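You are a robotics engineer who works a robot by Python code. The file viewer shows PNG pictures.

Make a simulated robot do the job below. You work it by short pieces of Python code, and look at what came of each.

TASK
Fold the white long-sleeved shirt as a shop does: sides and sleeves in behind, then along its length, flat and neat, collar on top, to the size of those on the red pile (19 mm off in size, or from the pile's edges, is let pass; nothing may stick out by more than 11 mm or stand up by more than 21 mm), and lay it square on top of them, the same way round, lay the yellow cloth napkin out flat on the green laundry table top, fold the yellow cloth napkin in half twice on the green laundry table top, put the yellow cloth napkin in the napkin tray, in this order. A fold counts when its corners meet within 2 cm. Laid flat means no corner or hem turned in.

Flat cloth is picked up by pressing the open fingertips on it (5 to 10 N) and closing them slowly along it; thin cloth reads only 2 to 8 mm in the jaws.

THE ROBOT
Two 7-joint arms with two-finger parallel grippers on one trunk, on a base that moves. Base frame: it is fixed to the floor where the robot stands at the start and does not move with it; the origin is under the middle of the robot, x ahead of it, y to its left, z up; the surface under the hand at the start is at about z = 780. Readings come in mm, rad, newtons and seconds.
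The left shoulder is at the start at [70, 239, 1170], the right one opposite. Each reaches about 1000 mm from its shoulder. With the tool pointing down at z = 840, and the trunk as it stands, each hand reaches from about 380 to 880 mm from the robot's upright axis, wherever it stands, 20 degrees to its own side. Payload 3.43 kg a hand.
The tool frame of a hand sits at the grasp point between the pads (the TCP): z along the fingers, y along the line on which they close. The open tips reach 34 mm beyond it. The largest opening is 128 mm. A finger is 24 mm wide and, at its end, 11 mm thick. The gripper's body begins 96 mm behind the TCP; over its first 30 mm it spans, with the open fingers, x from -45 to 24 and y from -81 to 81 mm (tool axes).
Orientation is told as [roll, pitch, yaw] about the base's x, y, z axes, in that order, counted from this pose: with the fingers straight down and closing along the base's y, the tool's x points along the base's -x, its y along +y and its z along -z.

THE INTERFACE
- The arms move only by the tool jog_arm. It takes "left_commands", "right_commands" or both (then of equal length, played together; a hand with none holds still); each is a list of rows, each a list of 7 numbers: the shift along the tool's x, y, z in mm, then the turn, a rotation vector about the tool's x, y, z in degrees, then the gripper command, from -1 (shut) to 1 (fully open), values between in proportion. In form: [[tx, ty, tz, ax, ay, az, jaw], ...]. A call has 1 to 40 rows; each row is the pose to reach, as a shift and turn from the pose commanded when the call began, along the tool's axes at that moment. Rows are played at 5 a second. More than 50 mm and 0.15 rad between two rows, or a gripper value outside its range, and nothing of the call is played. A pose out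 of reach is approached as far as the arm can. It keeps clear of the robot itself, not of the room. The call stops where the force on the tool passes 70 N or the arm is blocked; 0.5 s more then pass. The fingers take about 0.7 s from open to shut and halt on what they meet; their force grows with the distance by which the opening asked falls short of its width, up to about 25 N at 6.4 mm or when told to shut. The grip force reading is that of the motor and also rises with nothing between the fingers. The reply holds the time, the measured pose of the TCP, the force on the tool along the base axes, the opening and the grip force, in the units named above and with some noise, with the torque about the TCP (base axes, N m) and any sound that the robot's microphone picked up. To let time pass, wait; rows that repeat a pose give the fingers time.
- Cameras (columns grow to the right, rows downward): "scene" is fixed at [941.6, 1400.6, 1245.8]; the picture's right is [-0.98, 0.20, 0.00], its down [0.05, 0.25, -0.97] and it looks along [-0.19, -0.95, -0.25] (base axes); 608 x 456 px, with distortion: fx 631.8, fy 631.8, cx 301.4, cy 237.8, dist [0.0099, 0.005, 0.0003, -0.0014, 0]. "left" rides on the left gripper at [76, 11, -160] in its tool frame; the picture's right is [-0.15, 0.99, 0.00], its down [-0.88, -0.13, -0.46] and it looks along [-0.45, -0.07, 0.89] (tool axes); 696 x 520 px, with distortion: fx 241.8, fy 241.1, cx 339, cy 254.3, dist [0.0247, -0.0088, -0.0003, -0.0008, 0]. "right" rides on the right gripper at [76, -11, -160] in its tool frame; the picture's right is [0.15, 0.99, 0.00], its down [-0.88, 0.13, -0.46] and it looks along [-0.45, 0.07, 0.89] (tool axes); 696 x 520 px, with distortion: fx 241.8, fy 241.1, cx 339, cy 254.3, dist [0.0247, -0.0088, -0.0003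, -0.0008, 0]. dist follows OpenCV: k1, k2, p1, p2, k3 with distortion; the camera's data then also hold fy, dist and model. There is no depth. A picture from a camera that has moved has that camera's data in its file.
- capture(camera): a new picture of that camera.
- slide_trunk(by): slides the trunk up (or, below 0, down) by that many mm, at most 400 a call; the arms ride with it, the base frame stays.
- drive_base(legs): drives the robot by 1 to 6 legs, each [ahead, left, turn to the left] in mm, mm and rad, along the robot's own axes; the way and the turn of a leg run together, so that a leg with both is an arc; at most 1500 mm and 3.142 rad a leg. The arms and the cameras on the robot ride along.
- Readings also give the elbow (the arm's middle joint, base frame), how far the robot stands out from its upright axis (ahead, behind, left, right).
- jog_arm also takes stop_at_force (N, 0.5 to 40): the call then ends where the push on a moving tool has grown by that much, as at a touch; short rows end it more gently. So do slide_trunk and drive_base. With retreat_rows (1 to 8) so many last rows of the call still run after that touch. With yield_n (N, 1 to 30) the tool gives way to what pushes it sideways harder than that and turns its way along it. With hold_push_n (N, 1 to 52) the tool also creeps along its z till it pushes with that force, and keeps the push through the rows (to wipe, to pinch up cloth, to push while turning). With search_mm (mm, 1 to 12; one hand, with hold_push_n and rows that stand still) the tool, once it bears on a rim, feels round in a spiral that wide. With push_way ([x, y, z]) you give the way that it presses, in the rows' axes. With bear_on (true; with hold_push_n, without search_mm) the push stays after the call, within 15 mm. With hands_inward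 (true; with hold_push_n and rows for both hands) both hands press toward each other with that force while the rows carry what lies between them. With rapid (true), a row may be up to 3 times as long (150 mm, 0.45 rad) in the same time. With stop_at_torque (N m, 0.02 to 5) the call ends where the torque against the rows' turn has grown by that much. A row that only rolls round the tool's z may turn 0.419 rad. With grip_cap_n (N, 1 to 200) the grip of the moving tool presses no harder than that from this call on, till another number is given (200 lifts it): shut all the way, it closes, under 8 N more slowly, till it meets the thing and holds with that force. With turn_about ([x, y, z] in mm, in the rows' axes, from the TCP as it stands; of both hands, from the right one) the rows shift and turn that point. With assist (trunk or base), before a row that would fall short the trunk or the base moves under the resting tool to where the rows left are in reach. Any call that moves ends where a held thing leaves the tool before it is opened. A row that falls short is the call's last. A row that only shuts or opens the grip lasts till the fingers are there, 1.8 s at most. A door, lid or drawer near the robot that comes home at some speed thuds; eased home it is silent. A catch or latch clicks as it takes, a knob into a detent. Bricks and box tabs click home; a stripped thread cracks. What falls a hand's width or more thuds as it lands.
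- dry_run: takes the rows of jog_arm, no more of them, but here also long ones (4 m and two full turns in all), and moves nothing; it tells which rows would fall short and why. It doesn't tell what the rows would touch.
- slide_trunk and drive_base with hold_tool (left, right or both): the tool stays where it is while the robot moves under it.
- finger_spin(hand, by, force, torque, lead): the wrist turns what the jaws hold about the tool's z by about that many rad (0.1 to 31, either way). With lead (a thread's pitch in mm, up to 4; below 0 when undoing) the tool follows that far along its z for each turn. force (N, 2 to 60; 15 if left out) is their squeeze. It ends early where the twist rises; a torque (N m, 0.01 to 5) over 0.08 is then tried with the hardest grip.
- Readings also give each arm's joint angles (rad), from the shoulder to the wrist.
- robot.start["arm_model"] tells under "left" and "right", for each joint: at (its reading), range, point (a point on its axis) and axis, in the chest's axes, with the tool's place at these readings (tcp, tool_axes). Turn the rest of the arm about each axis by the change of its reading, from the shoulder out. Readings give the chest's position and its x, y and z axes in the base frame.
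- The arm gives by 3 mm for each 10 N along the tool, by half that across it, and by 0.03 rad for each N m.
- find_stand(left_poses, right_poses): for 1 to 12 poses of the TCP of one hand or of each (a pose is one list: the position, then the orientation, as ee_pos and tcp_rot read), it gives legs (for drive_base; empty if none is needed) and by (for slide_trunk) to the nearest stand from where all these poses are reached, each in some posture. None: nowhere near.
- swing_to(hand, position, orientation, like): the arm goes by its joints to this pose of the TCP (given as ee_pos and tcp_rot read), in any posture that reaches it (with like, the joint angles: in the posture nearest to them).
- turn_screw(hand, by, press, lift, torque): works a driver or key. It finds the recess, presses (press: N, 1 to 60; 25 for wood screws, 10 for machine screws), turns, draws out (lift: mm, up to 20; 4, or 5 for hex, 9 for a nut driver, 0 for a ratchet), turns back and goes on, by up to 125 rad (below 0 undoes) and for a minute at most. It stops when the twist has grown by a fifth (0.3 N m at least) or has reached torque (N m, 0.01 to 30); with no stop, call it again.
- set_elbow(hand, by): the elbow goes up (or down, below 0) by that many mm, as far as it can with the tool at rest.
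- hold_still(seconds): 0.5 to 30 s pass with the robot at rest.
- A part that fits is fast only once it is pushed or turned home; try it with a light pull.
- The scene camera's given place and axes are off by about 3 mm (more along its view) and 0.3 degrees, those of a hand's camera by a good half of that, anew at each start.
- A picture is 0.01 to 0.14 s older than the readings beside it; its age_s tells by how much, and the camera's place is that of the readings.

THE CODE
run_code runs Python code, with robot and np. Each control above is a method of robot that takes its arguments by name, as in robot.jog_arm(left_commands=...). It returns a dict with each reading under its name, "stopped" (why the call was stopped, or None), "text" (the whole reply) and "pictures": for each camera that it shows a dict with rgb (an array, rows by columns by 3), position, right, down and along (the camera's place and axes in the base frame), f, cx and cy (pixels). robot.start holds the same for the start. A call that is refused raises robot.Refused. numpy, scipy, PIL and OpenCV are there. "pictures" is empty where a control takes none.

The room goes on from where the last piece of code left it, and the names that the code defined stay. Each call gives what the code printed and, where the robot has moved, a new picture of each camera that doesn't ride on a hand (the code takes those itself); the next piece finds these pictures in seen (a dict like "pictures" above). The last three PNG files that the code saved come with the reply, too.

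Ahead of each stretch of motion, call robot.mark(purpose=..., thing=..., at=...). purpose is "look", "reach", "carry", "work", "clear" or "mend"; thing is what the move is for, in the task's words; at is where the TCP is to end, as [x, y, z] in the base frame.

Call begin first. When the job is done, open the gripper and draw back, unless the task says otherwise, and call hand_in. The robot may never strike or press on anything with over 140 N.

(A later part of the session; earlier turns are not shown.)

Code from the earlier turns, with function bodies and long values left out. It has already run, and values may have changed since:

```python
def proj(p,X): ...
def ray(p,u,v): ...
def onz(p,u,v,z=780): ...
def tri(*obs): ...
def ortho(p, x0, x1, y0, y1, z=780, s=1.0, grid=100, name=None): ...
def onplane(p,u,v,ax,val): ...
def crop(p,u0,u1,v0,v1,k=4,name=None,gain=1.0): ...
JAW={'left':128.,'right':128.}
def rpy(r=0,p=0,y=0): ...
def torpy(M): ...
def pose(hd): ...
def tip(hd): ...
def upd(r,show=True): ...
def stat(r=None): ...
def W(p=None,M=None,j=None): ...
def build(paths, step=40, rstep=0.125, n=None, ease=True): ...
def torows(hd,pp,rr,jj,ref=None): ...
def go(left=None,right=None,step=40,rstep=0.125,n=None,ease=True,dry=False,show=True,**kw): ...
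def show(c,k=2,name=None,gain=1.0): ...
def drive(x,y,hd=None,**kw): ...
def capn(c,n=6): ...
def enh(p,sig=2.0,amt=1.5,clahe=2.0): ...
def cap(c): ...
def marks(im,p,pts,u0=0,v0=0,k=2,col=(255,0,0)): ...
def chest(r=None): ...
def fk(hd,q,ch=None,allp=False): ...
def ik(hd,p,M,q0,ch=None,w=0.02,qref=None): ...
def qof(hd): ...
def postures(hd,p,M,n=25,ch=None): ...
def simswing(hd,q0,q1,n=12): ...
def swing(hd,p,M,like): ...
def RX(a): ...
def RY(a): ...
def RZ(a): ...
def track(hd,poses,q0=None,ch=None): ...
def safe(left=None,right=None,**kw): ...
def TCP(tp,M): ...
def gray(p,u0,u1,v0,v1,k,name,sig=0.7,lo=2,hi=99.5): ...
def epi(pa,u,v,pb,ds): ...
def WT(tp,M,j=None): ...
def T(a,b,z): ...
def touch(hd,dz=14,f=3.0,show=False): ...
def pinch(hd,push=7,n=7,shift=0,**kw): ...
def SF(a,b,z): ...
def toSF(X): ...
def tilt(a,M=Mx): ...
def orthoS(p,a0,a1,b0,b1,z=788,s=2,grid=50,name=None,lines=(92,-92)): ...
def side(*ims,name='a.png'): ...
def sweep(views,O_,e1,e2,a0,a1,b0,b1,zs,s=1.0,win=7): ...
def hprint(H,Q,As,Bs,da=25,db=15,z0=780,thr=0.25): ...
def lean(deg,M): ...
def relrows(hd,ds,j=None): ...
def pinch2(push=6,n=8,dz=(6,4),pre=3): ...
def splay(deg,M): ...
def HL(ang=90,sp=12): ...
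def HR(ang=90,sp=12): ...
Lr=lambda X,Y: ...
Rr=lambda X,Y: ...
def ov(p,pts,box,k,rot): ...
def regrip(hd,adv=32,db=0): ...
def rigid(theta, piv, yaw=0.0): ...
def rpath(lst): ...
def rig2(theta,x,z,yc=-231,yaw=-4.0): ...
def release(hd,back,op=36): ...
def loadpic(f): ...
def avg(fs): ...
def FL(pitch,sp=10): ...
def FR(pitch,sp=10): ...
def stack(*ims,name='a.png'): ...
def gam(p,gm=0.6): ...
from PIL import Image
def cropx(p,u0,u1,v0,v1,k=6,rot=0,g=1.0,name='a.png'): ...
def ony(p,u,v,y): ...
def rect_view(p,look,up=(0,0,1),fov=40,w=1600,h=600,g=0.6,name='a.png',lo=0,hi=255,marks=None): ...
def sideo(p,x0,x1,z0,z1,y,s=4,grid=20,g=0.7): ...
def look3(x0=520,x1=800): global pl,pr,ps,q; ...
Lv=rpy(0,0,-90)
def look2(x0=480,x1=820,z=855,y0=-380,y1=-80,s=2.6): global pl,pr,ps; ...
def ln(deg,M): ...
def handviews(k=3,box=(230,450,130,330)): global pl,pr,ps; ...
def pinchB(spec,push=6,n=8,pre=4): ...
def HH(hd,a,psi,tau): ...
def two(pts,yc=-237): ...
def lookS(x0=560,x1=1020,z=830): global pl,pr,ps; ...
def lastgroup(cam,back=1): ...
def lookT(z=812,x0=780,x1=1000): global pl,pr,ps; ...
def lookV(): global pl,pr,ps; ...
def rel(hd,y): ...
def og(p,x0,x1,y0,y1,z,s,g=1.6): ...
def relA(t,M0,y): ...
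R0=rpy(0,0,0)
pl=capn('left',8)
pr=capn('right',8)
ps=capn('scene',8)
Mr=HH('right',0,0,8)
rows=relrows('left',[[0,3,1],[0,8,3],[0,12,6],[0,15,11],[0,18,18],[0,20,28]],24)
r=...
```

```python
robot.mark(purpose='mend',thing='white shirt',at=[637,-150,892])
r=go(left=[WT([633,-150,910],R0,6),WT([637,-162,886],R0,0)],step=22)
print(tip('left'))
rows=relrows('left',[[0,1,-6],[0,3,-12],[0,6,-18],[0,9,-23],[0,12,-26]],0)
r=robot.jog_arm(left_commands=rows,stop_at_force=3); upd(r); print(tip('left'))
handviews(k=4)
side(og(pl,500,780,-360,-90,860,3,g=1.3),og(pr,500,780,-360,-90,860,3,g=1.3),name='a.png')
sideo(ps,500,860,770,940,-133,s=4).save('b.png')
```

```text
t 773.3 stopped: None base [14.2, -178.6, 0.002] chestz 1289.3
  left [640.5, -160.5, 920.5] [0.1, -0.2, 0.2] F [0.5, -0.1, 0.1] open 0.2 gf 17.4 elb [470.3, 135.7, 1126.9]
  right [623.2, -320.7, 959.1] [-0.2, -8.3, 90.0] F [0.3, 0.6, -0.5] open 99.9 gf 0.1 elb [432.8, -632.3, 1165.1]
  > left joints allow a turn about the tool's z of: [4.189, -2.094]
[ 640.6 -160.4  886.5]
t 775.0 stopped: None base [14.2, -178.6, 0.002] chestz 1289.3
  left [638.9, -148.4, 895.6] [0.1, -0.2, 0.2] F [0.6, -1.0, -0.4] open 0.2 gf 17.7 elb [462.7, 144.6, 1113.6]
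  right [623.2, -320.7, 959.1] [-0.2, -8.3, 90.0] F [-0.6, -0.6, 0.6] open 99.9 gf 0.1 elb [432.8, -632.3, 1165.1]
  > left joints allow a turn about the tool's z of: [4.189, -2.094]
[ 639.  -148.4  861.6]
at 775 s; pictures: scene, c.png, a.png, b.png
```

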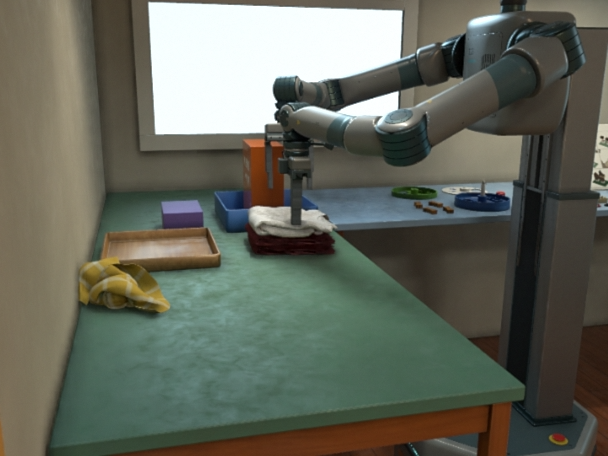

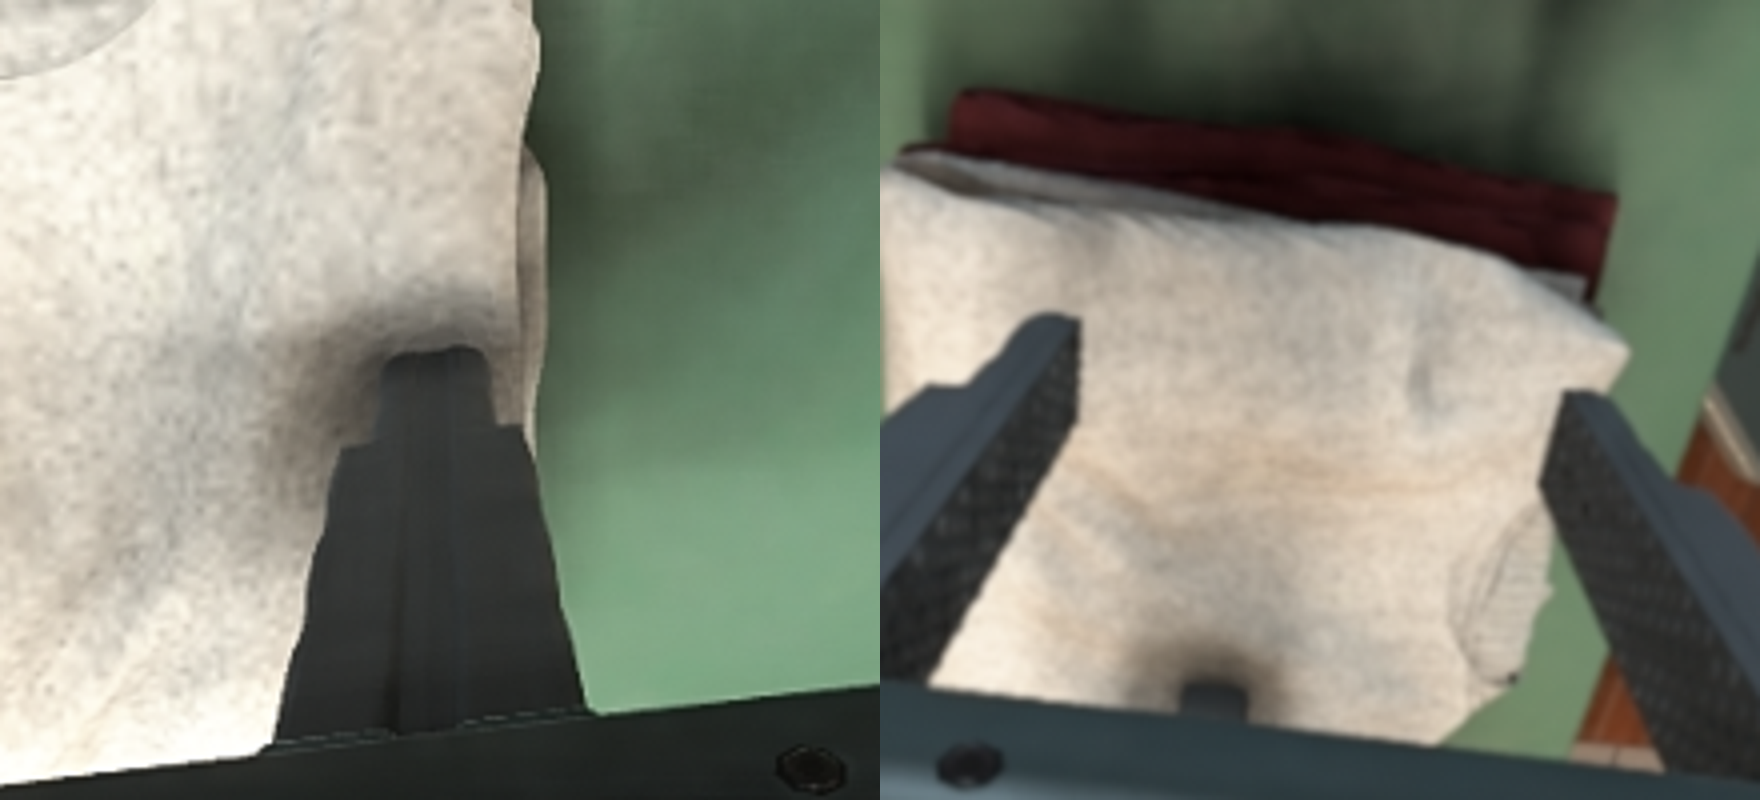

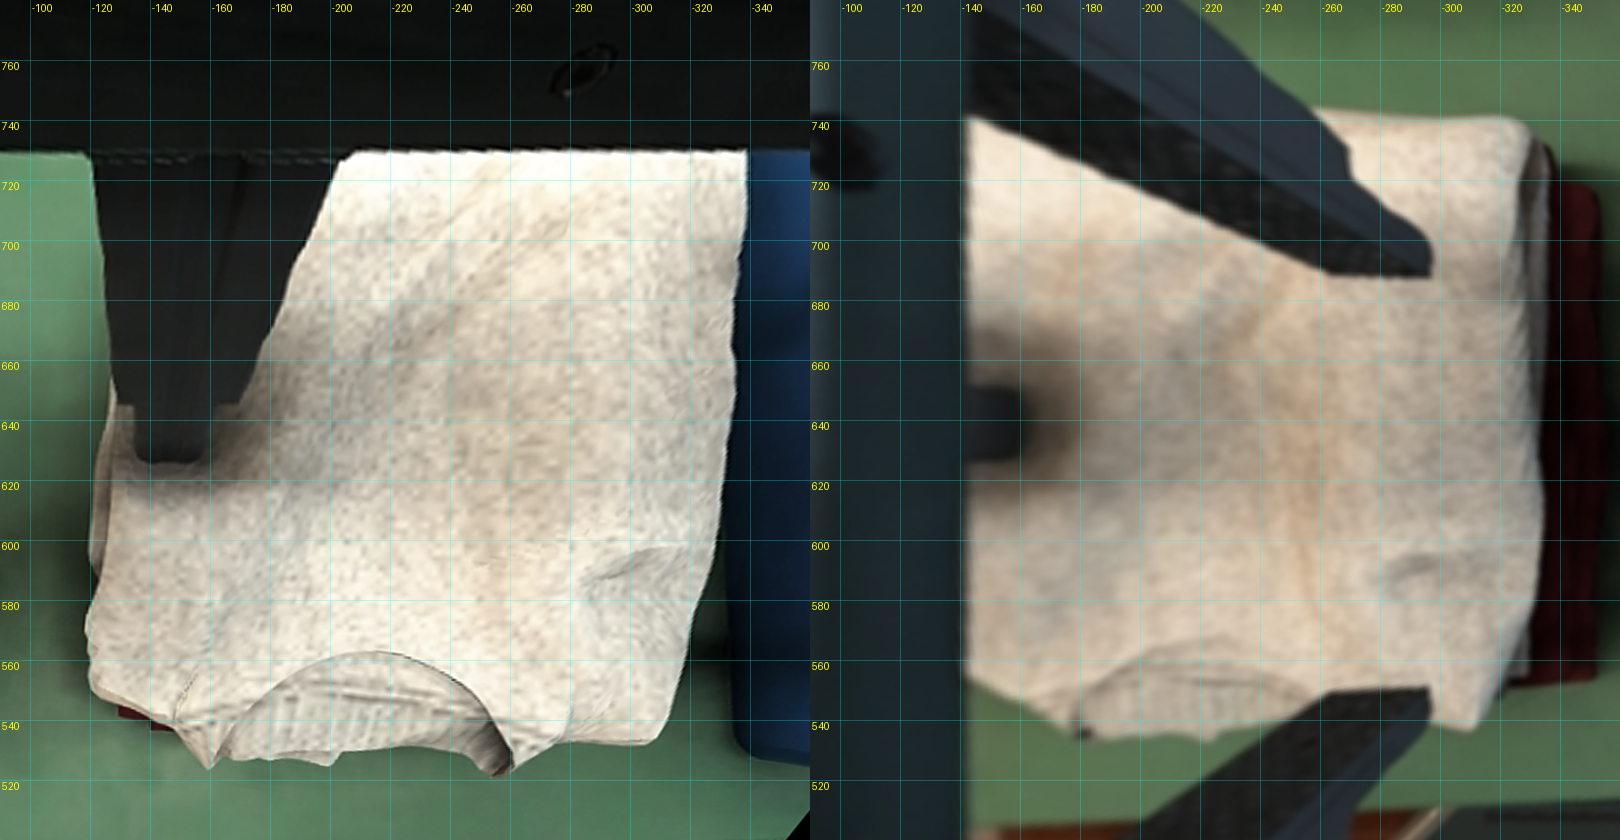

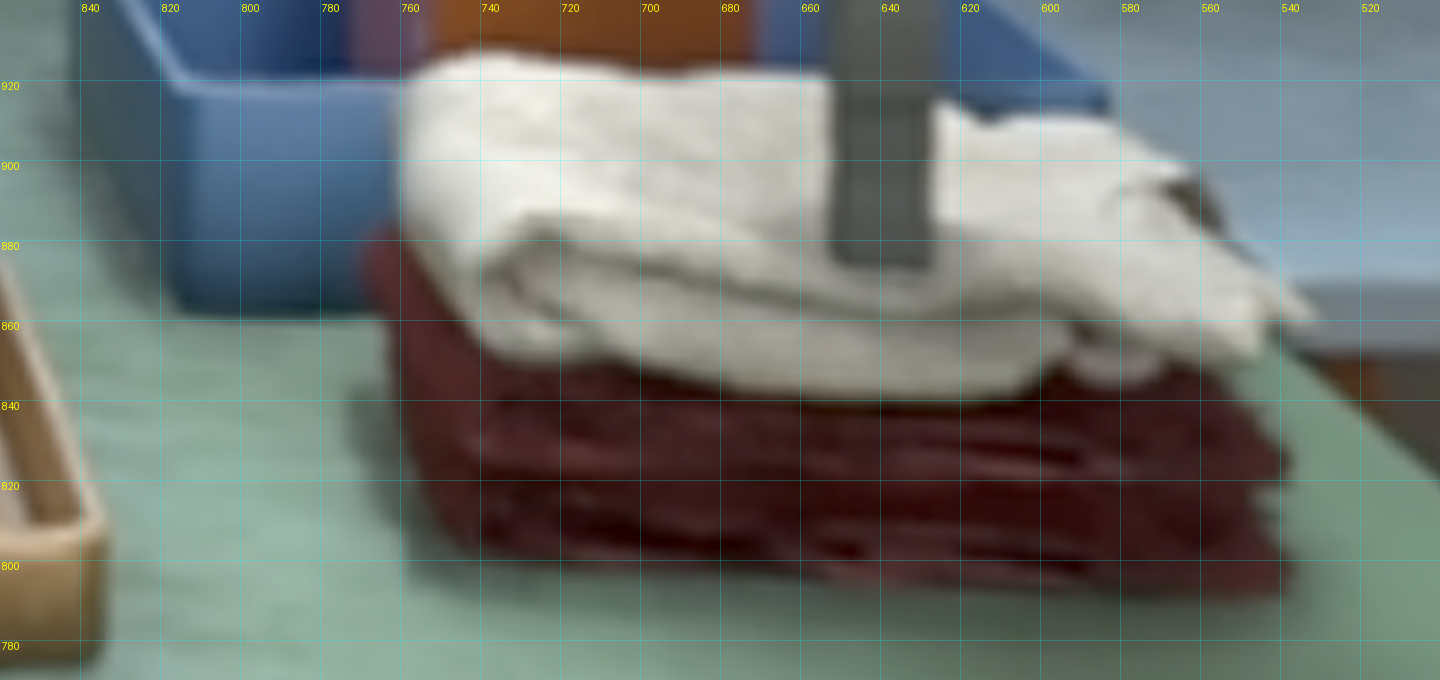

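```python
robot.mark(purpose='mend',thing='white shirt',at=[586,-120,872])
Mm=rpy(0,0,-45)
r=safe(left=[WT([639,-147,882],R0,0),WT([615,-115,890],Mm,20),WT([588,-96,865],Lv,32),WT([586,-98,840],Lv,32)],step=20)
print(tip('left'))
handviews(k=4)
side(og(pl,500,780,-360,-90,850,3,g=1.3),og(pr,500,780,-360,-90,860,3,g=1.3),name='a.png')
```

```text
dry 16 every row is in reach
t 778.6 stopped: None base [14.2, -178.6, 0.002] chestz 1289.9
  left [586.3, -98.1, 873.5] [-0.3, -0.2, -90.1] F [-0.1, 0.2, 0.7] open 32.0 gf 0.1 elb [447.8, 215.7, 1132.7]
  right [623.2, -320.3, 959.1] [-0.2, -8.3, 90.0] F [-0.4, -0.8, -0.2] open 99.9 gf 0.1 elb [434.4, -634.5, 1167.6]
  > left joints allow a turn about the tool's z of: [2.793, -3.665]
[586.1 -98.2 839.5]
at 779 s; pictures: scene, c.png, a.png
```

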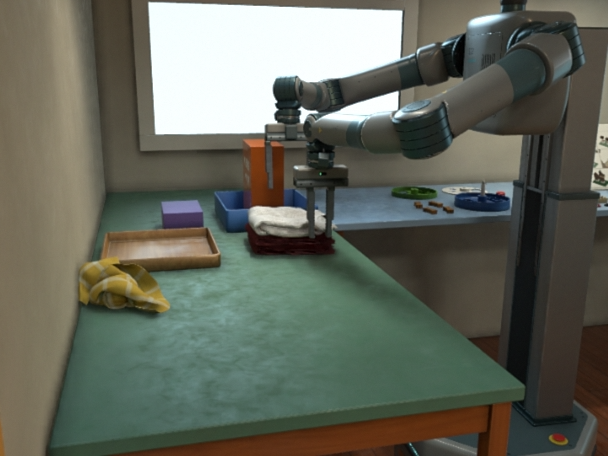

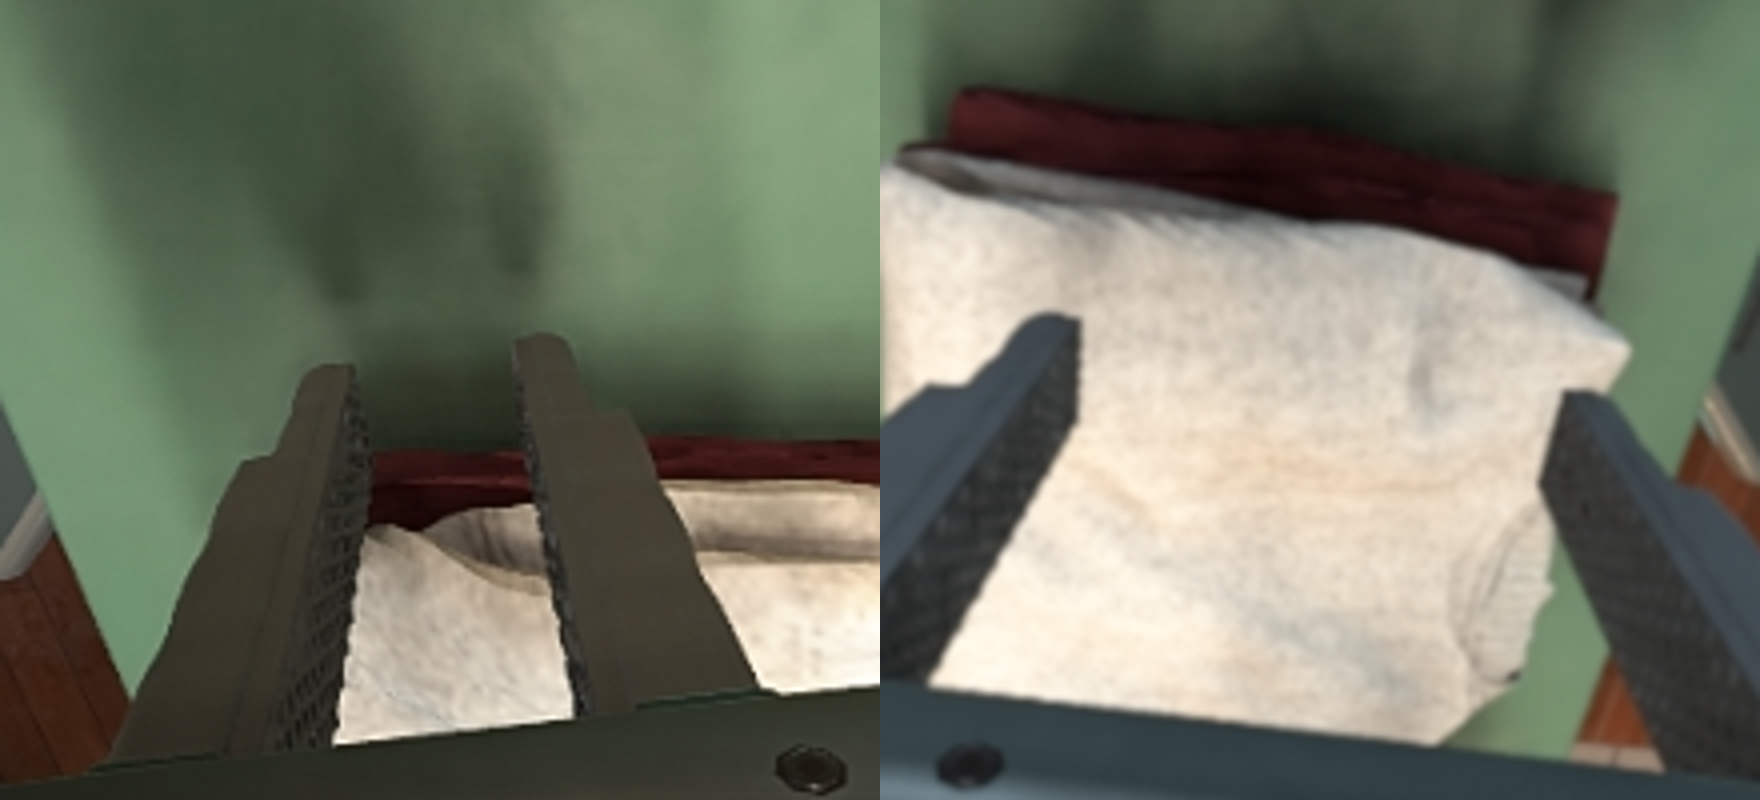

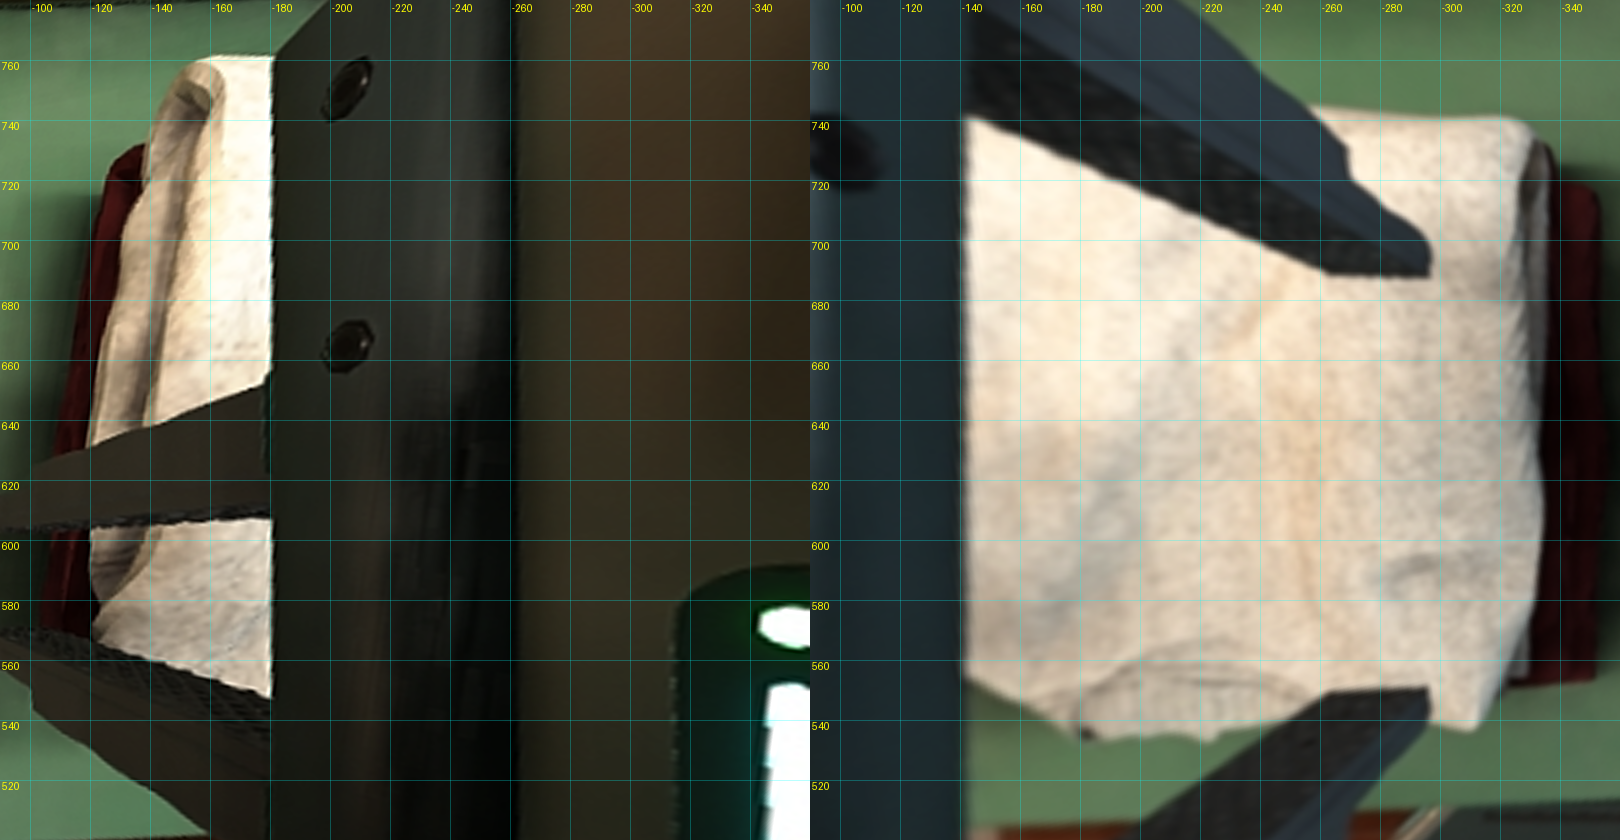

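```python
robot.mark(purpose='mend',thing='white shirt',at=[586,-120,872])
rows=relrows('left',[[0,-6,0],[0,-12,0],[0,-17,0],[0,-21,0],[0,-22,0]],32)
r=robot.jog_arm(left_commands=rows,stop_at_force=4); upd(r); print(tip('left'))
pl1=capn('left',4)
robot.mark(purpose='clear',thing='white shirt',at=[600,-110,985])
r=go(left=[WT([586,-102,843],Lv,32),WT([590,-92,880],rpy(0,0,-75),60),WT([625,-110,950],rpy(0,0,-30),110)],step=25)
handviews(k=4)
side(og(pl,500,780,-360,-90,860,3,g=1.3),og(pr,500,780,-360,-90,860,3,g=1.3),name='a.png')
sideo(ps,500,860,770,940,-133,s=4).save('b.png')
```

```text
t 780.2 stopped: None base [14.2, -178.6, 0.002] chestz 1289.9
  left [586.4, -120.7, 872.3] [-0.3, -0.2, -90.0] F [-0.4, -0.6, 0.4] open 32.0 gf 0.1 elb [456.0, 195.7, 1132.6]
  right [623.2, -320.4, 959.1] [-0.2, -8.3, 90.0] F [-0.1, 0.1, -0.5] open 99.9 gf 0.1 elb [434.4, -634.5, 1167.6]
  > left joints allow a turn about the tool's z of: [2.793, -3.491]
[ 586.2 -120.8  838.3]
t 783.2 stopped: None base [14.2, -178.6, 0.002] chestz 1291.6
  left [625.1, -110.4, 984.3] [-0.2, 0.1, -30.3] F [0.0, 0.1, -0.9] open 110.4 gf 0.0 elb [472.9, 188.6, 1171.0]
  right [623.2, -320.5, 959.1] [-0.2, -8.3, 90.0] F [0.0, -0.4, -0.3] open 99.9 gf 0.0 elb [430.3, -633.0, 1169.4]
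  > left joints allow a turn about the tool's z of: [3.665, -2.443]
at 783 s; pictures: scene, c.png, a.png, b.png
```

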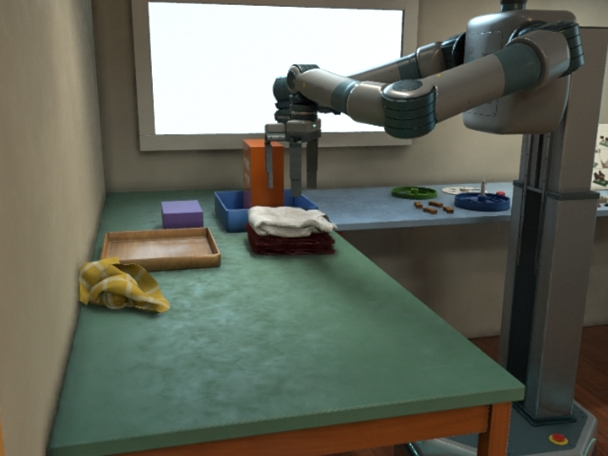

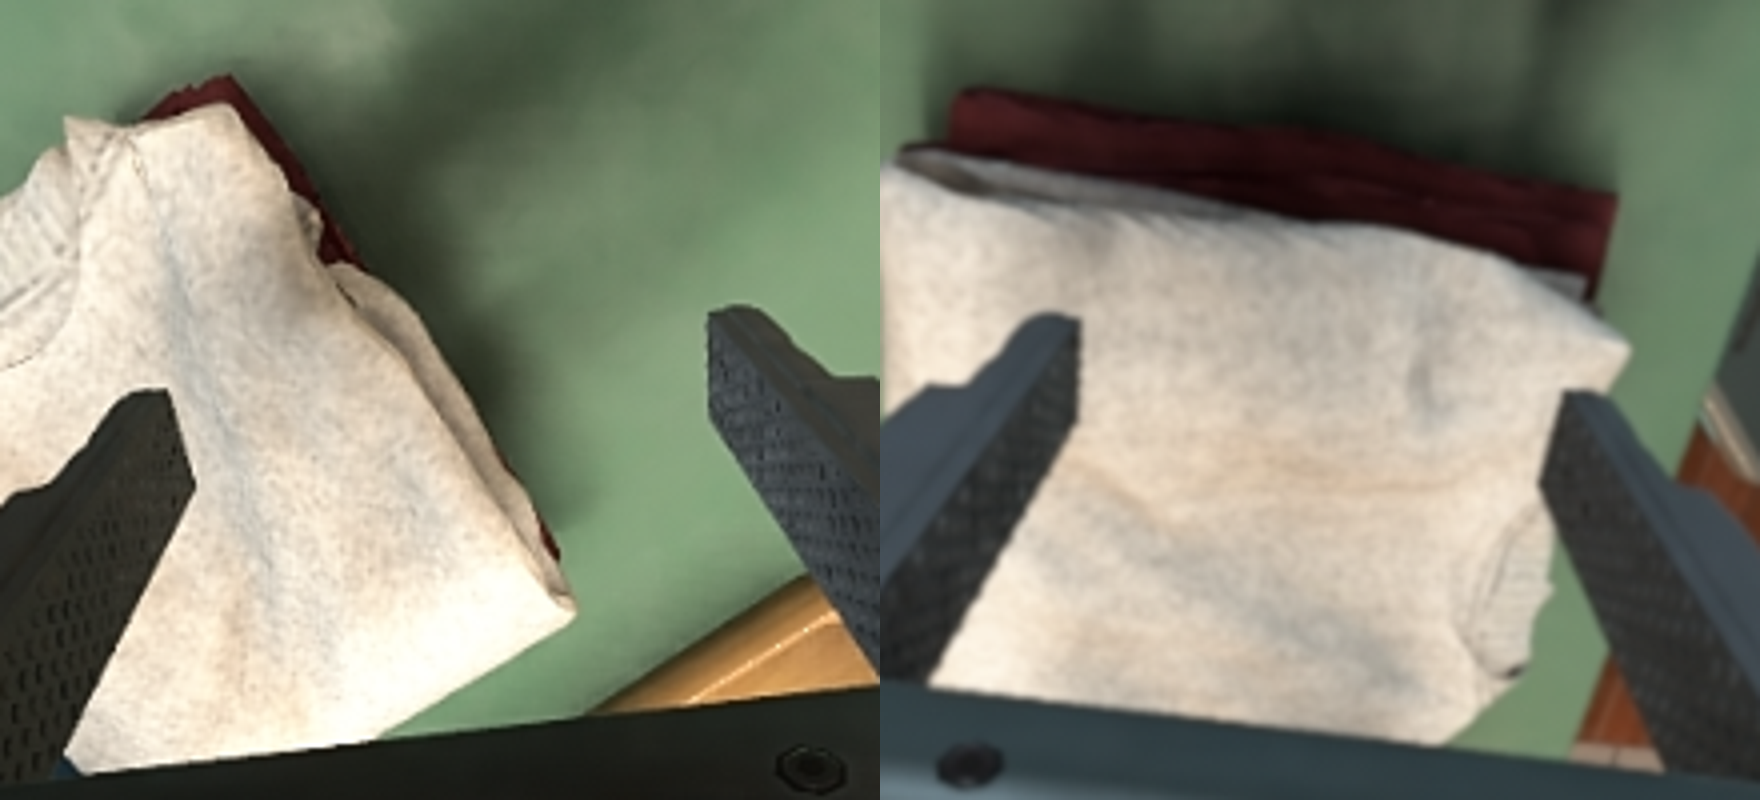

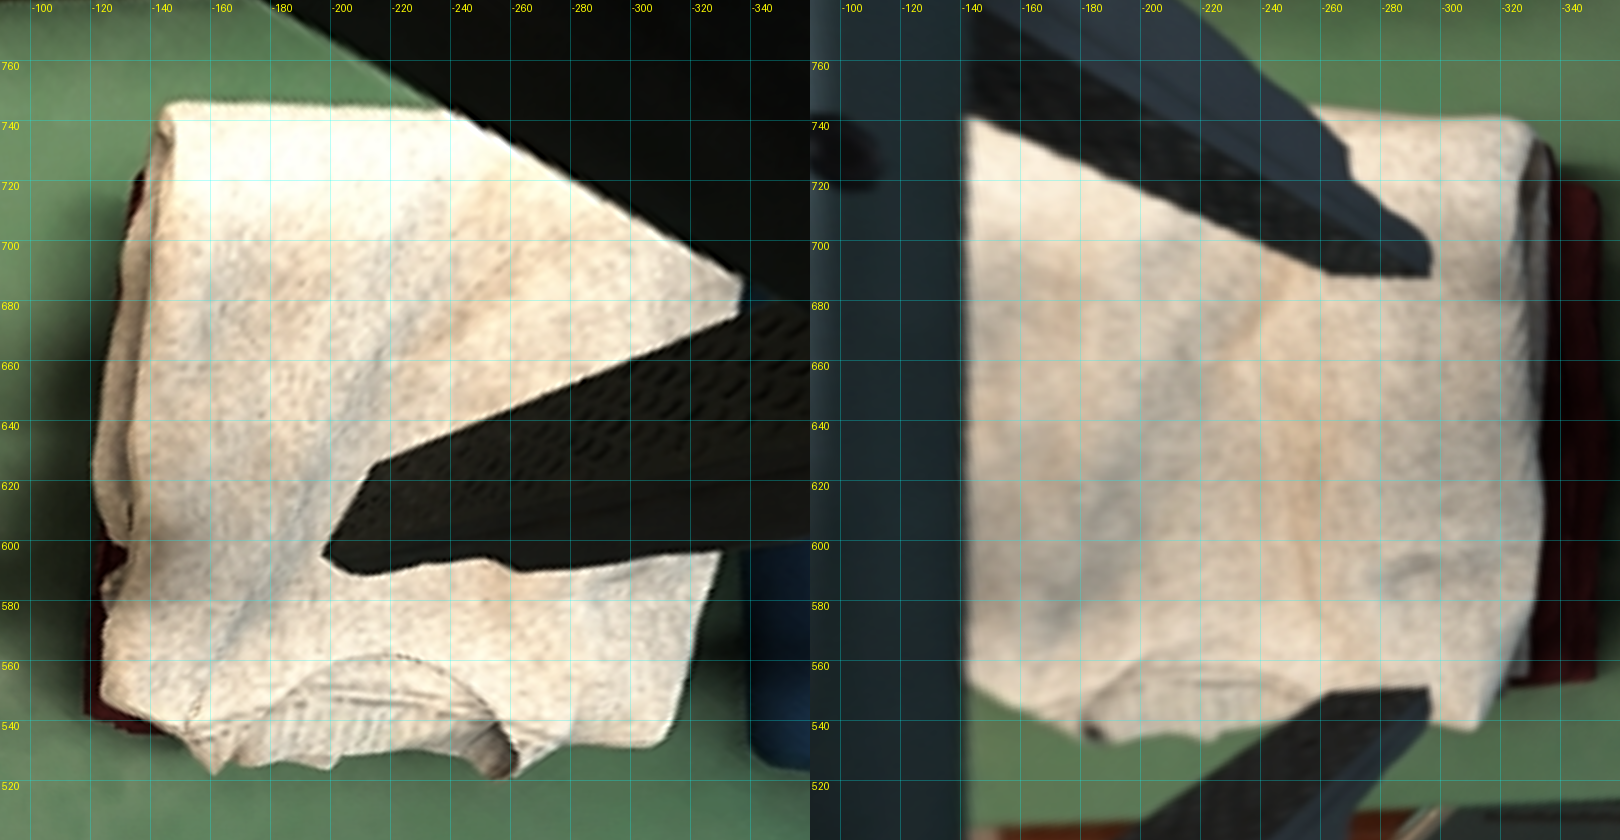

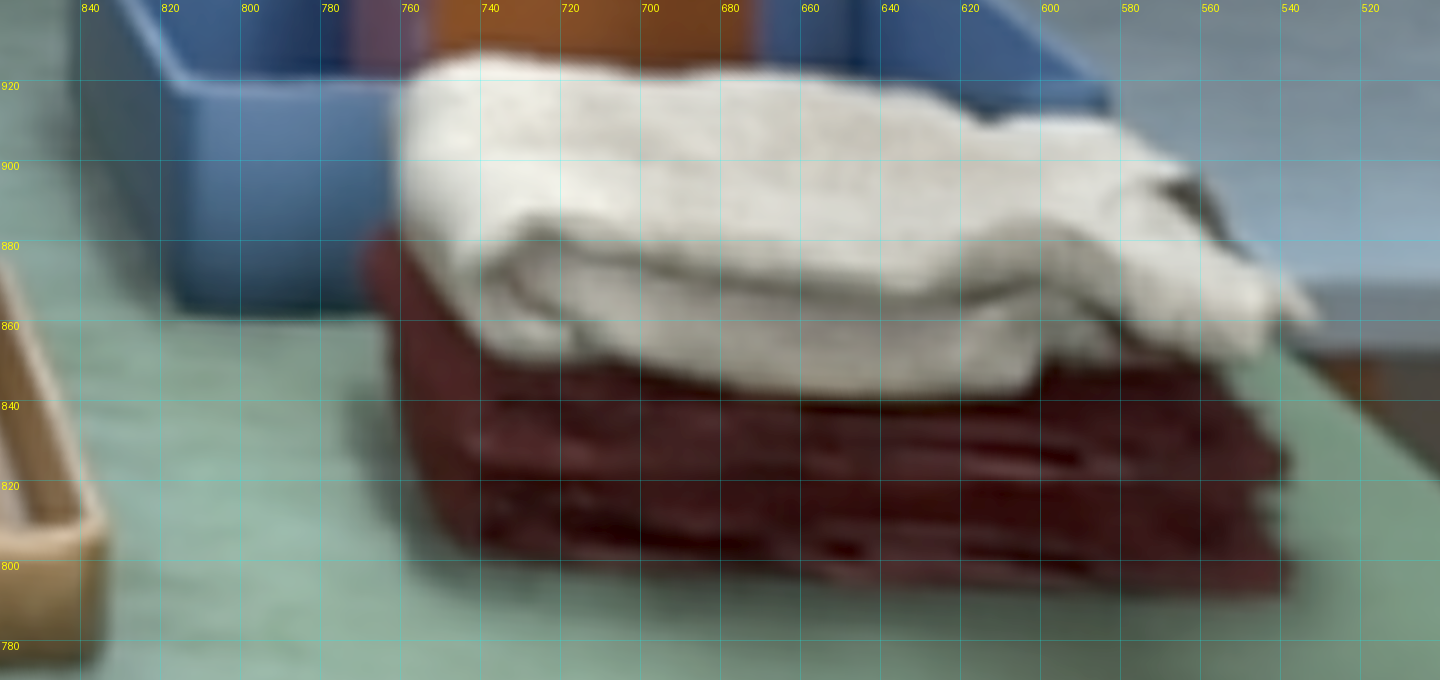

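```python
H,Q,As,Bs=sweep([pl,pr],np.zeros(3),np.array([1.,0,0]),np.array([0,1.,0]),520,760,-345,-105,np.arange(835,895,1.0),win=7)
hprint(H,Q,As,Bs,20,15,837,thr=0.35)
Image.fromarray(pl['rgb']).resize((1392,1040),Image.BICUBIC).save('a.png')
Image.fromarray(pr['rgb']).resize((1392,1040),Image.BICUBIC).save('b.png')
cropx(ps,60,240,215,335,k=8,name='c.png')
```

```text
-105 -120 -135 -150 -165 -180 -195 -210 -225 -240 -255 -270 -285 -300 -315 -330
  760   49   50   15   43   50   28   35   37   22   43    6   -1   50   52   -2   -2
  740   49   50   27   27   56    .   34   36   37   23   -1   -2    .    .    .   34
  720   17   52   47   26    1   50    .    .    .   23   39    .   54    .   39    .
  700   15   17   15   24   32   34   35   35    .    .    .    .   -2   57    .    .
  680   16   16    .   23   27   29   33   31   26   27   34   26   -2   52    .   24
  660   38   11    9   18   27   28   29   29   23   27   -2    .    .    .    .    .
  640   33    9   18    7   28   27   28   27    .    .    .    .    .    .    .    .
  620   32    8   19   18   28   27    .    .    .    .    .    .    .    .    .    .
  600   29    .    .    .    .    .    .    .    .    .    .    .    .    .    .    .
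  580   40   11   10    .   52   25   15    .    .    .    .    .    .    .    .   18
  560   18   11   10    .    .    .   26    .    .    .   21    .    .    .   21   16
  540   19    .    9    8    .    .    .    .    2    .    .    .    .    5   23   22
at 783 s; pictures: a.png, b.png, c.png
```

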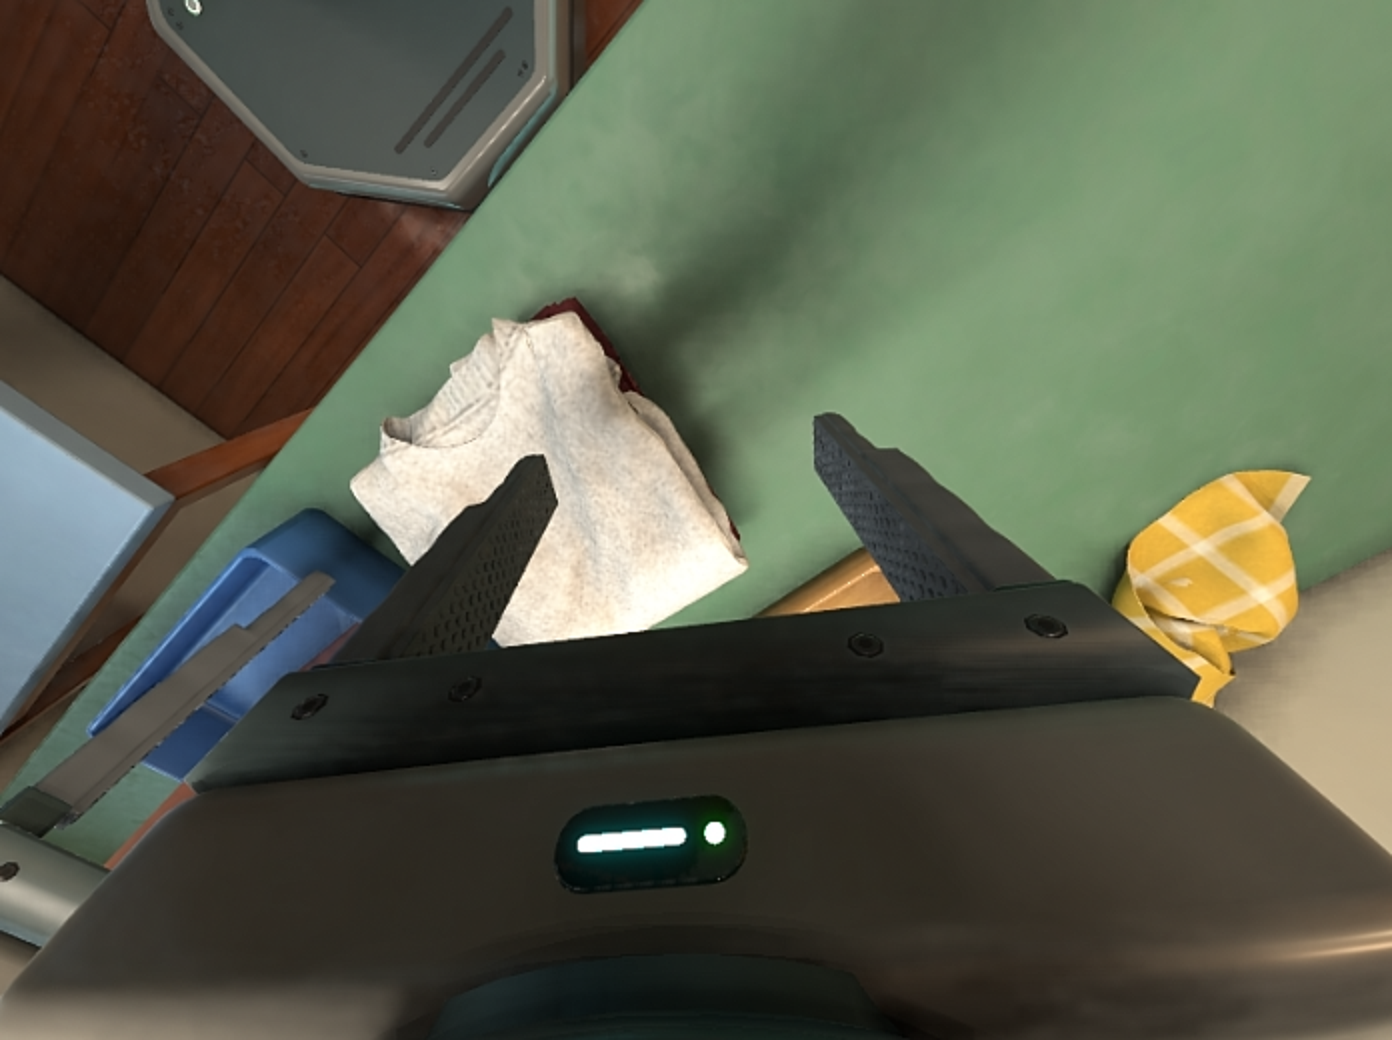

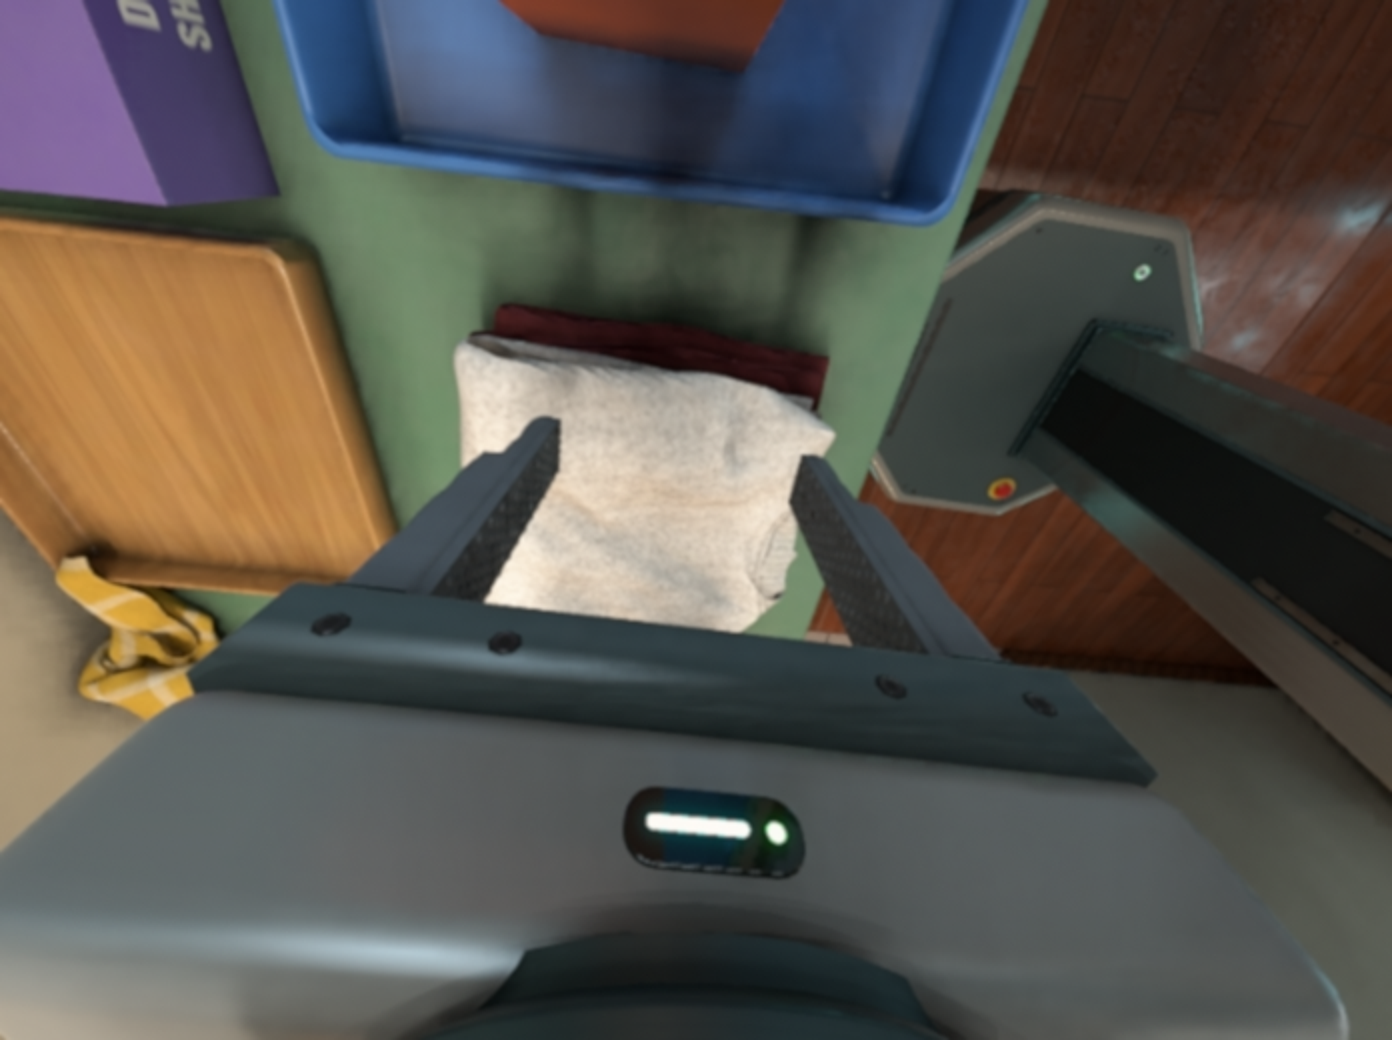

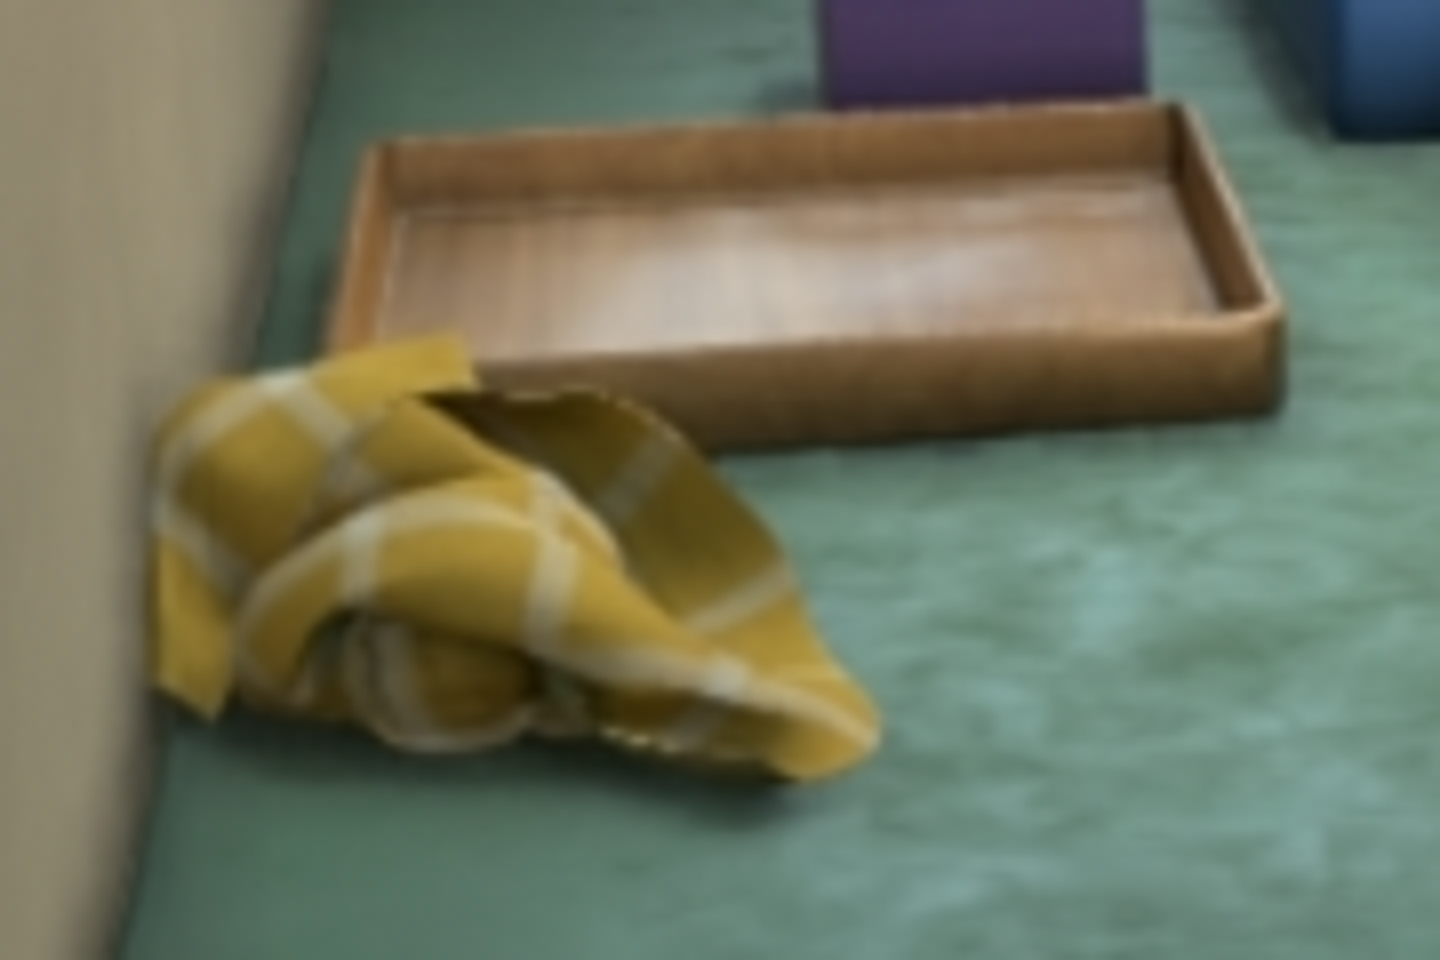

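```python
robot.mark(purpose='work',thing='white shirt',at=[692,-303,886])
Mr0=HH('right',0,0,3)
r=safe(right=[WT([665,-308,905],Mr0,60),WT([692,-302,882],Mr0,42)],step=25)
rows=relrows('right',[[0,0,-7],[0.5,0,-14],[1,-0.5,-21],[1.5,-1,-27],[2,-1,-32],[2,-1,-36]],42)
r=robot.jog_arm(right_commands=rows,stop_at_force=7); upd(r); print(tip('right'))
ps1=capn('scene',4)
robot.mark(purpose='clear',thing='white shirt',at=[640,-300,1010])
r=go(right=[WT([692,-302,890],Mr0,42),WT([660,-300,975],rpy(0,0,60),110)],step=25)
handviews(k=4)
side(og(pl,500,780,-360,-90,865,3,g=1.3),og(pr,500,780,-360,-90,865,3,g=1.3),name='a.png')
stack(sideo(ps1,500,860,830,940,-133,s=4),sideo(ps,500,860,830,940,-133,s=4),name='b.png')
```

```text
dry 5 every row is in reach
t 784.8 stopped: None base [14.2, -178.6, 0.002] chestz 1291.6
  left [625.0, -110.3, 984.4] [-0.2, 0.1, -30.3] F [0.4, -0.6, 0.5] open 110.4 gf 0.1 elb [470.7, 192.8, 1172.3]
  right [690.4, -304.5, 915.2] [0.1, -2.7, 89.7] F [0.1, 0.3, 0.2] open 41.5 gf 0.1 elb [461.8, -570.5, 1157.6]
  > right joints allow a turn about the tool's z of: [3.84, -2.269]
t 787.0 stopped: stopped in row 6 (right hand): the force on the tool changed by as much as was asked; the commanded pose now lies on the row's line, as far along as the tool got base [14.2, -178.6, 0.002] chestz 1291.5
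  left [625.0, -110.3, 984.1] [-0.2, 0.1, -30.3] F [-0.1, 0.1, 0.1] open 110.4 gf 0.0 elb [474.3, 190.0, 1168.1]
  right [692.5, -302.4, 888.2] [0.1, -2.8, 89.7] F [-0.7, -0.4, 4.5] open 41.5 gf 0.1 elb [458.3, -561.4, 1146.8]
  > right joints allow a turn about the tool's z of: [4.014, -2.269]
  > stopped in row 6 (right hand): the force on the tool changed by as much as was asked; the commanded pose now lies on the row's line, as far along as the tool got
[ 692.5 -300.7  854.2]
t 789.0 stopped: None base [14.2, -178.6, 0.002] chestz 1291.6
  left [625.1, -110.3, 984.2] [-0.2, 0.2, -30.3] F [0.2, 0.4, 0.9] open 110.4 gf 0.1 elb [473.0, 192.6, 1169.8]
  right [659.1, -302.6, 1006.4] [-0.3, 0.0, 59.9] F [0.0, -0.4, 1.1] open 109.8 gf 0.1 elb [466.0, -579.5, 1189.0]
  > right joints allow a turn about the tool's z of: [2.967, -2.967]
at 789 s; pictures: scene, c.png, a.png, b.png
```

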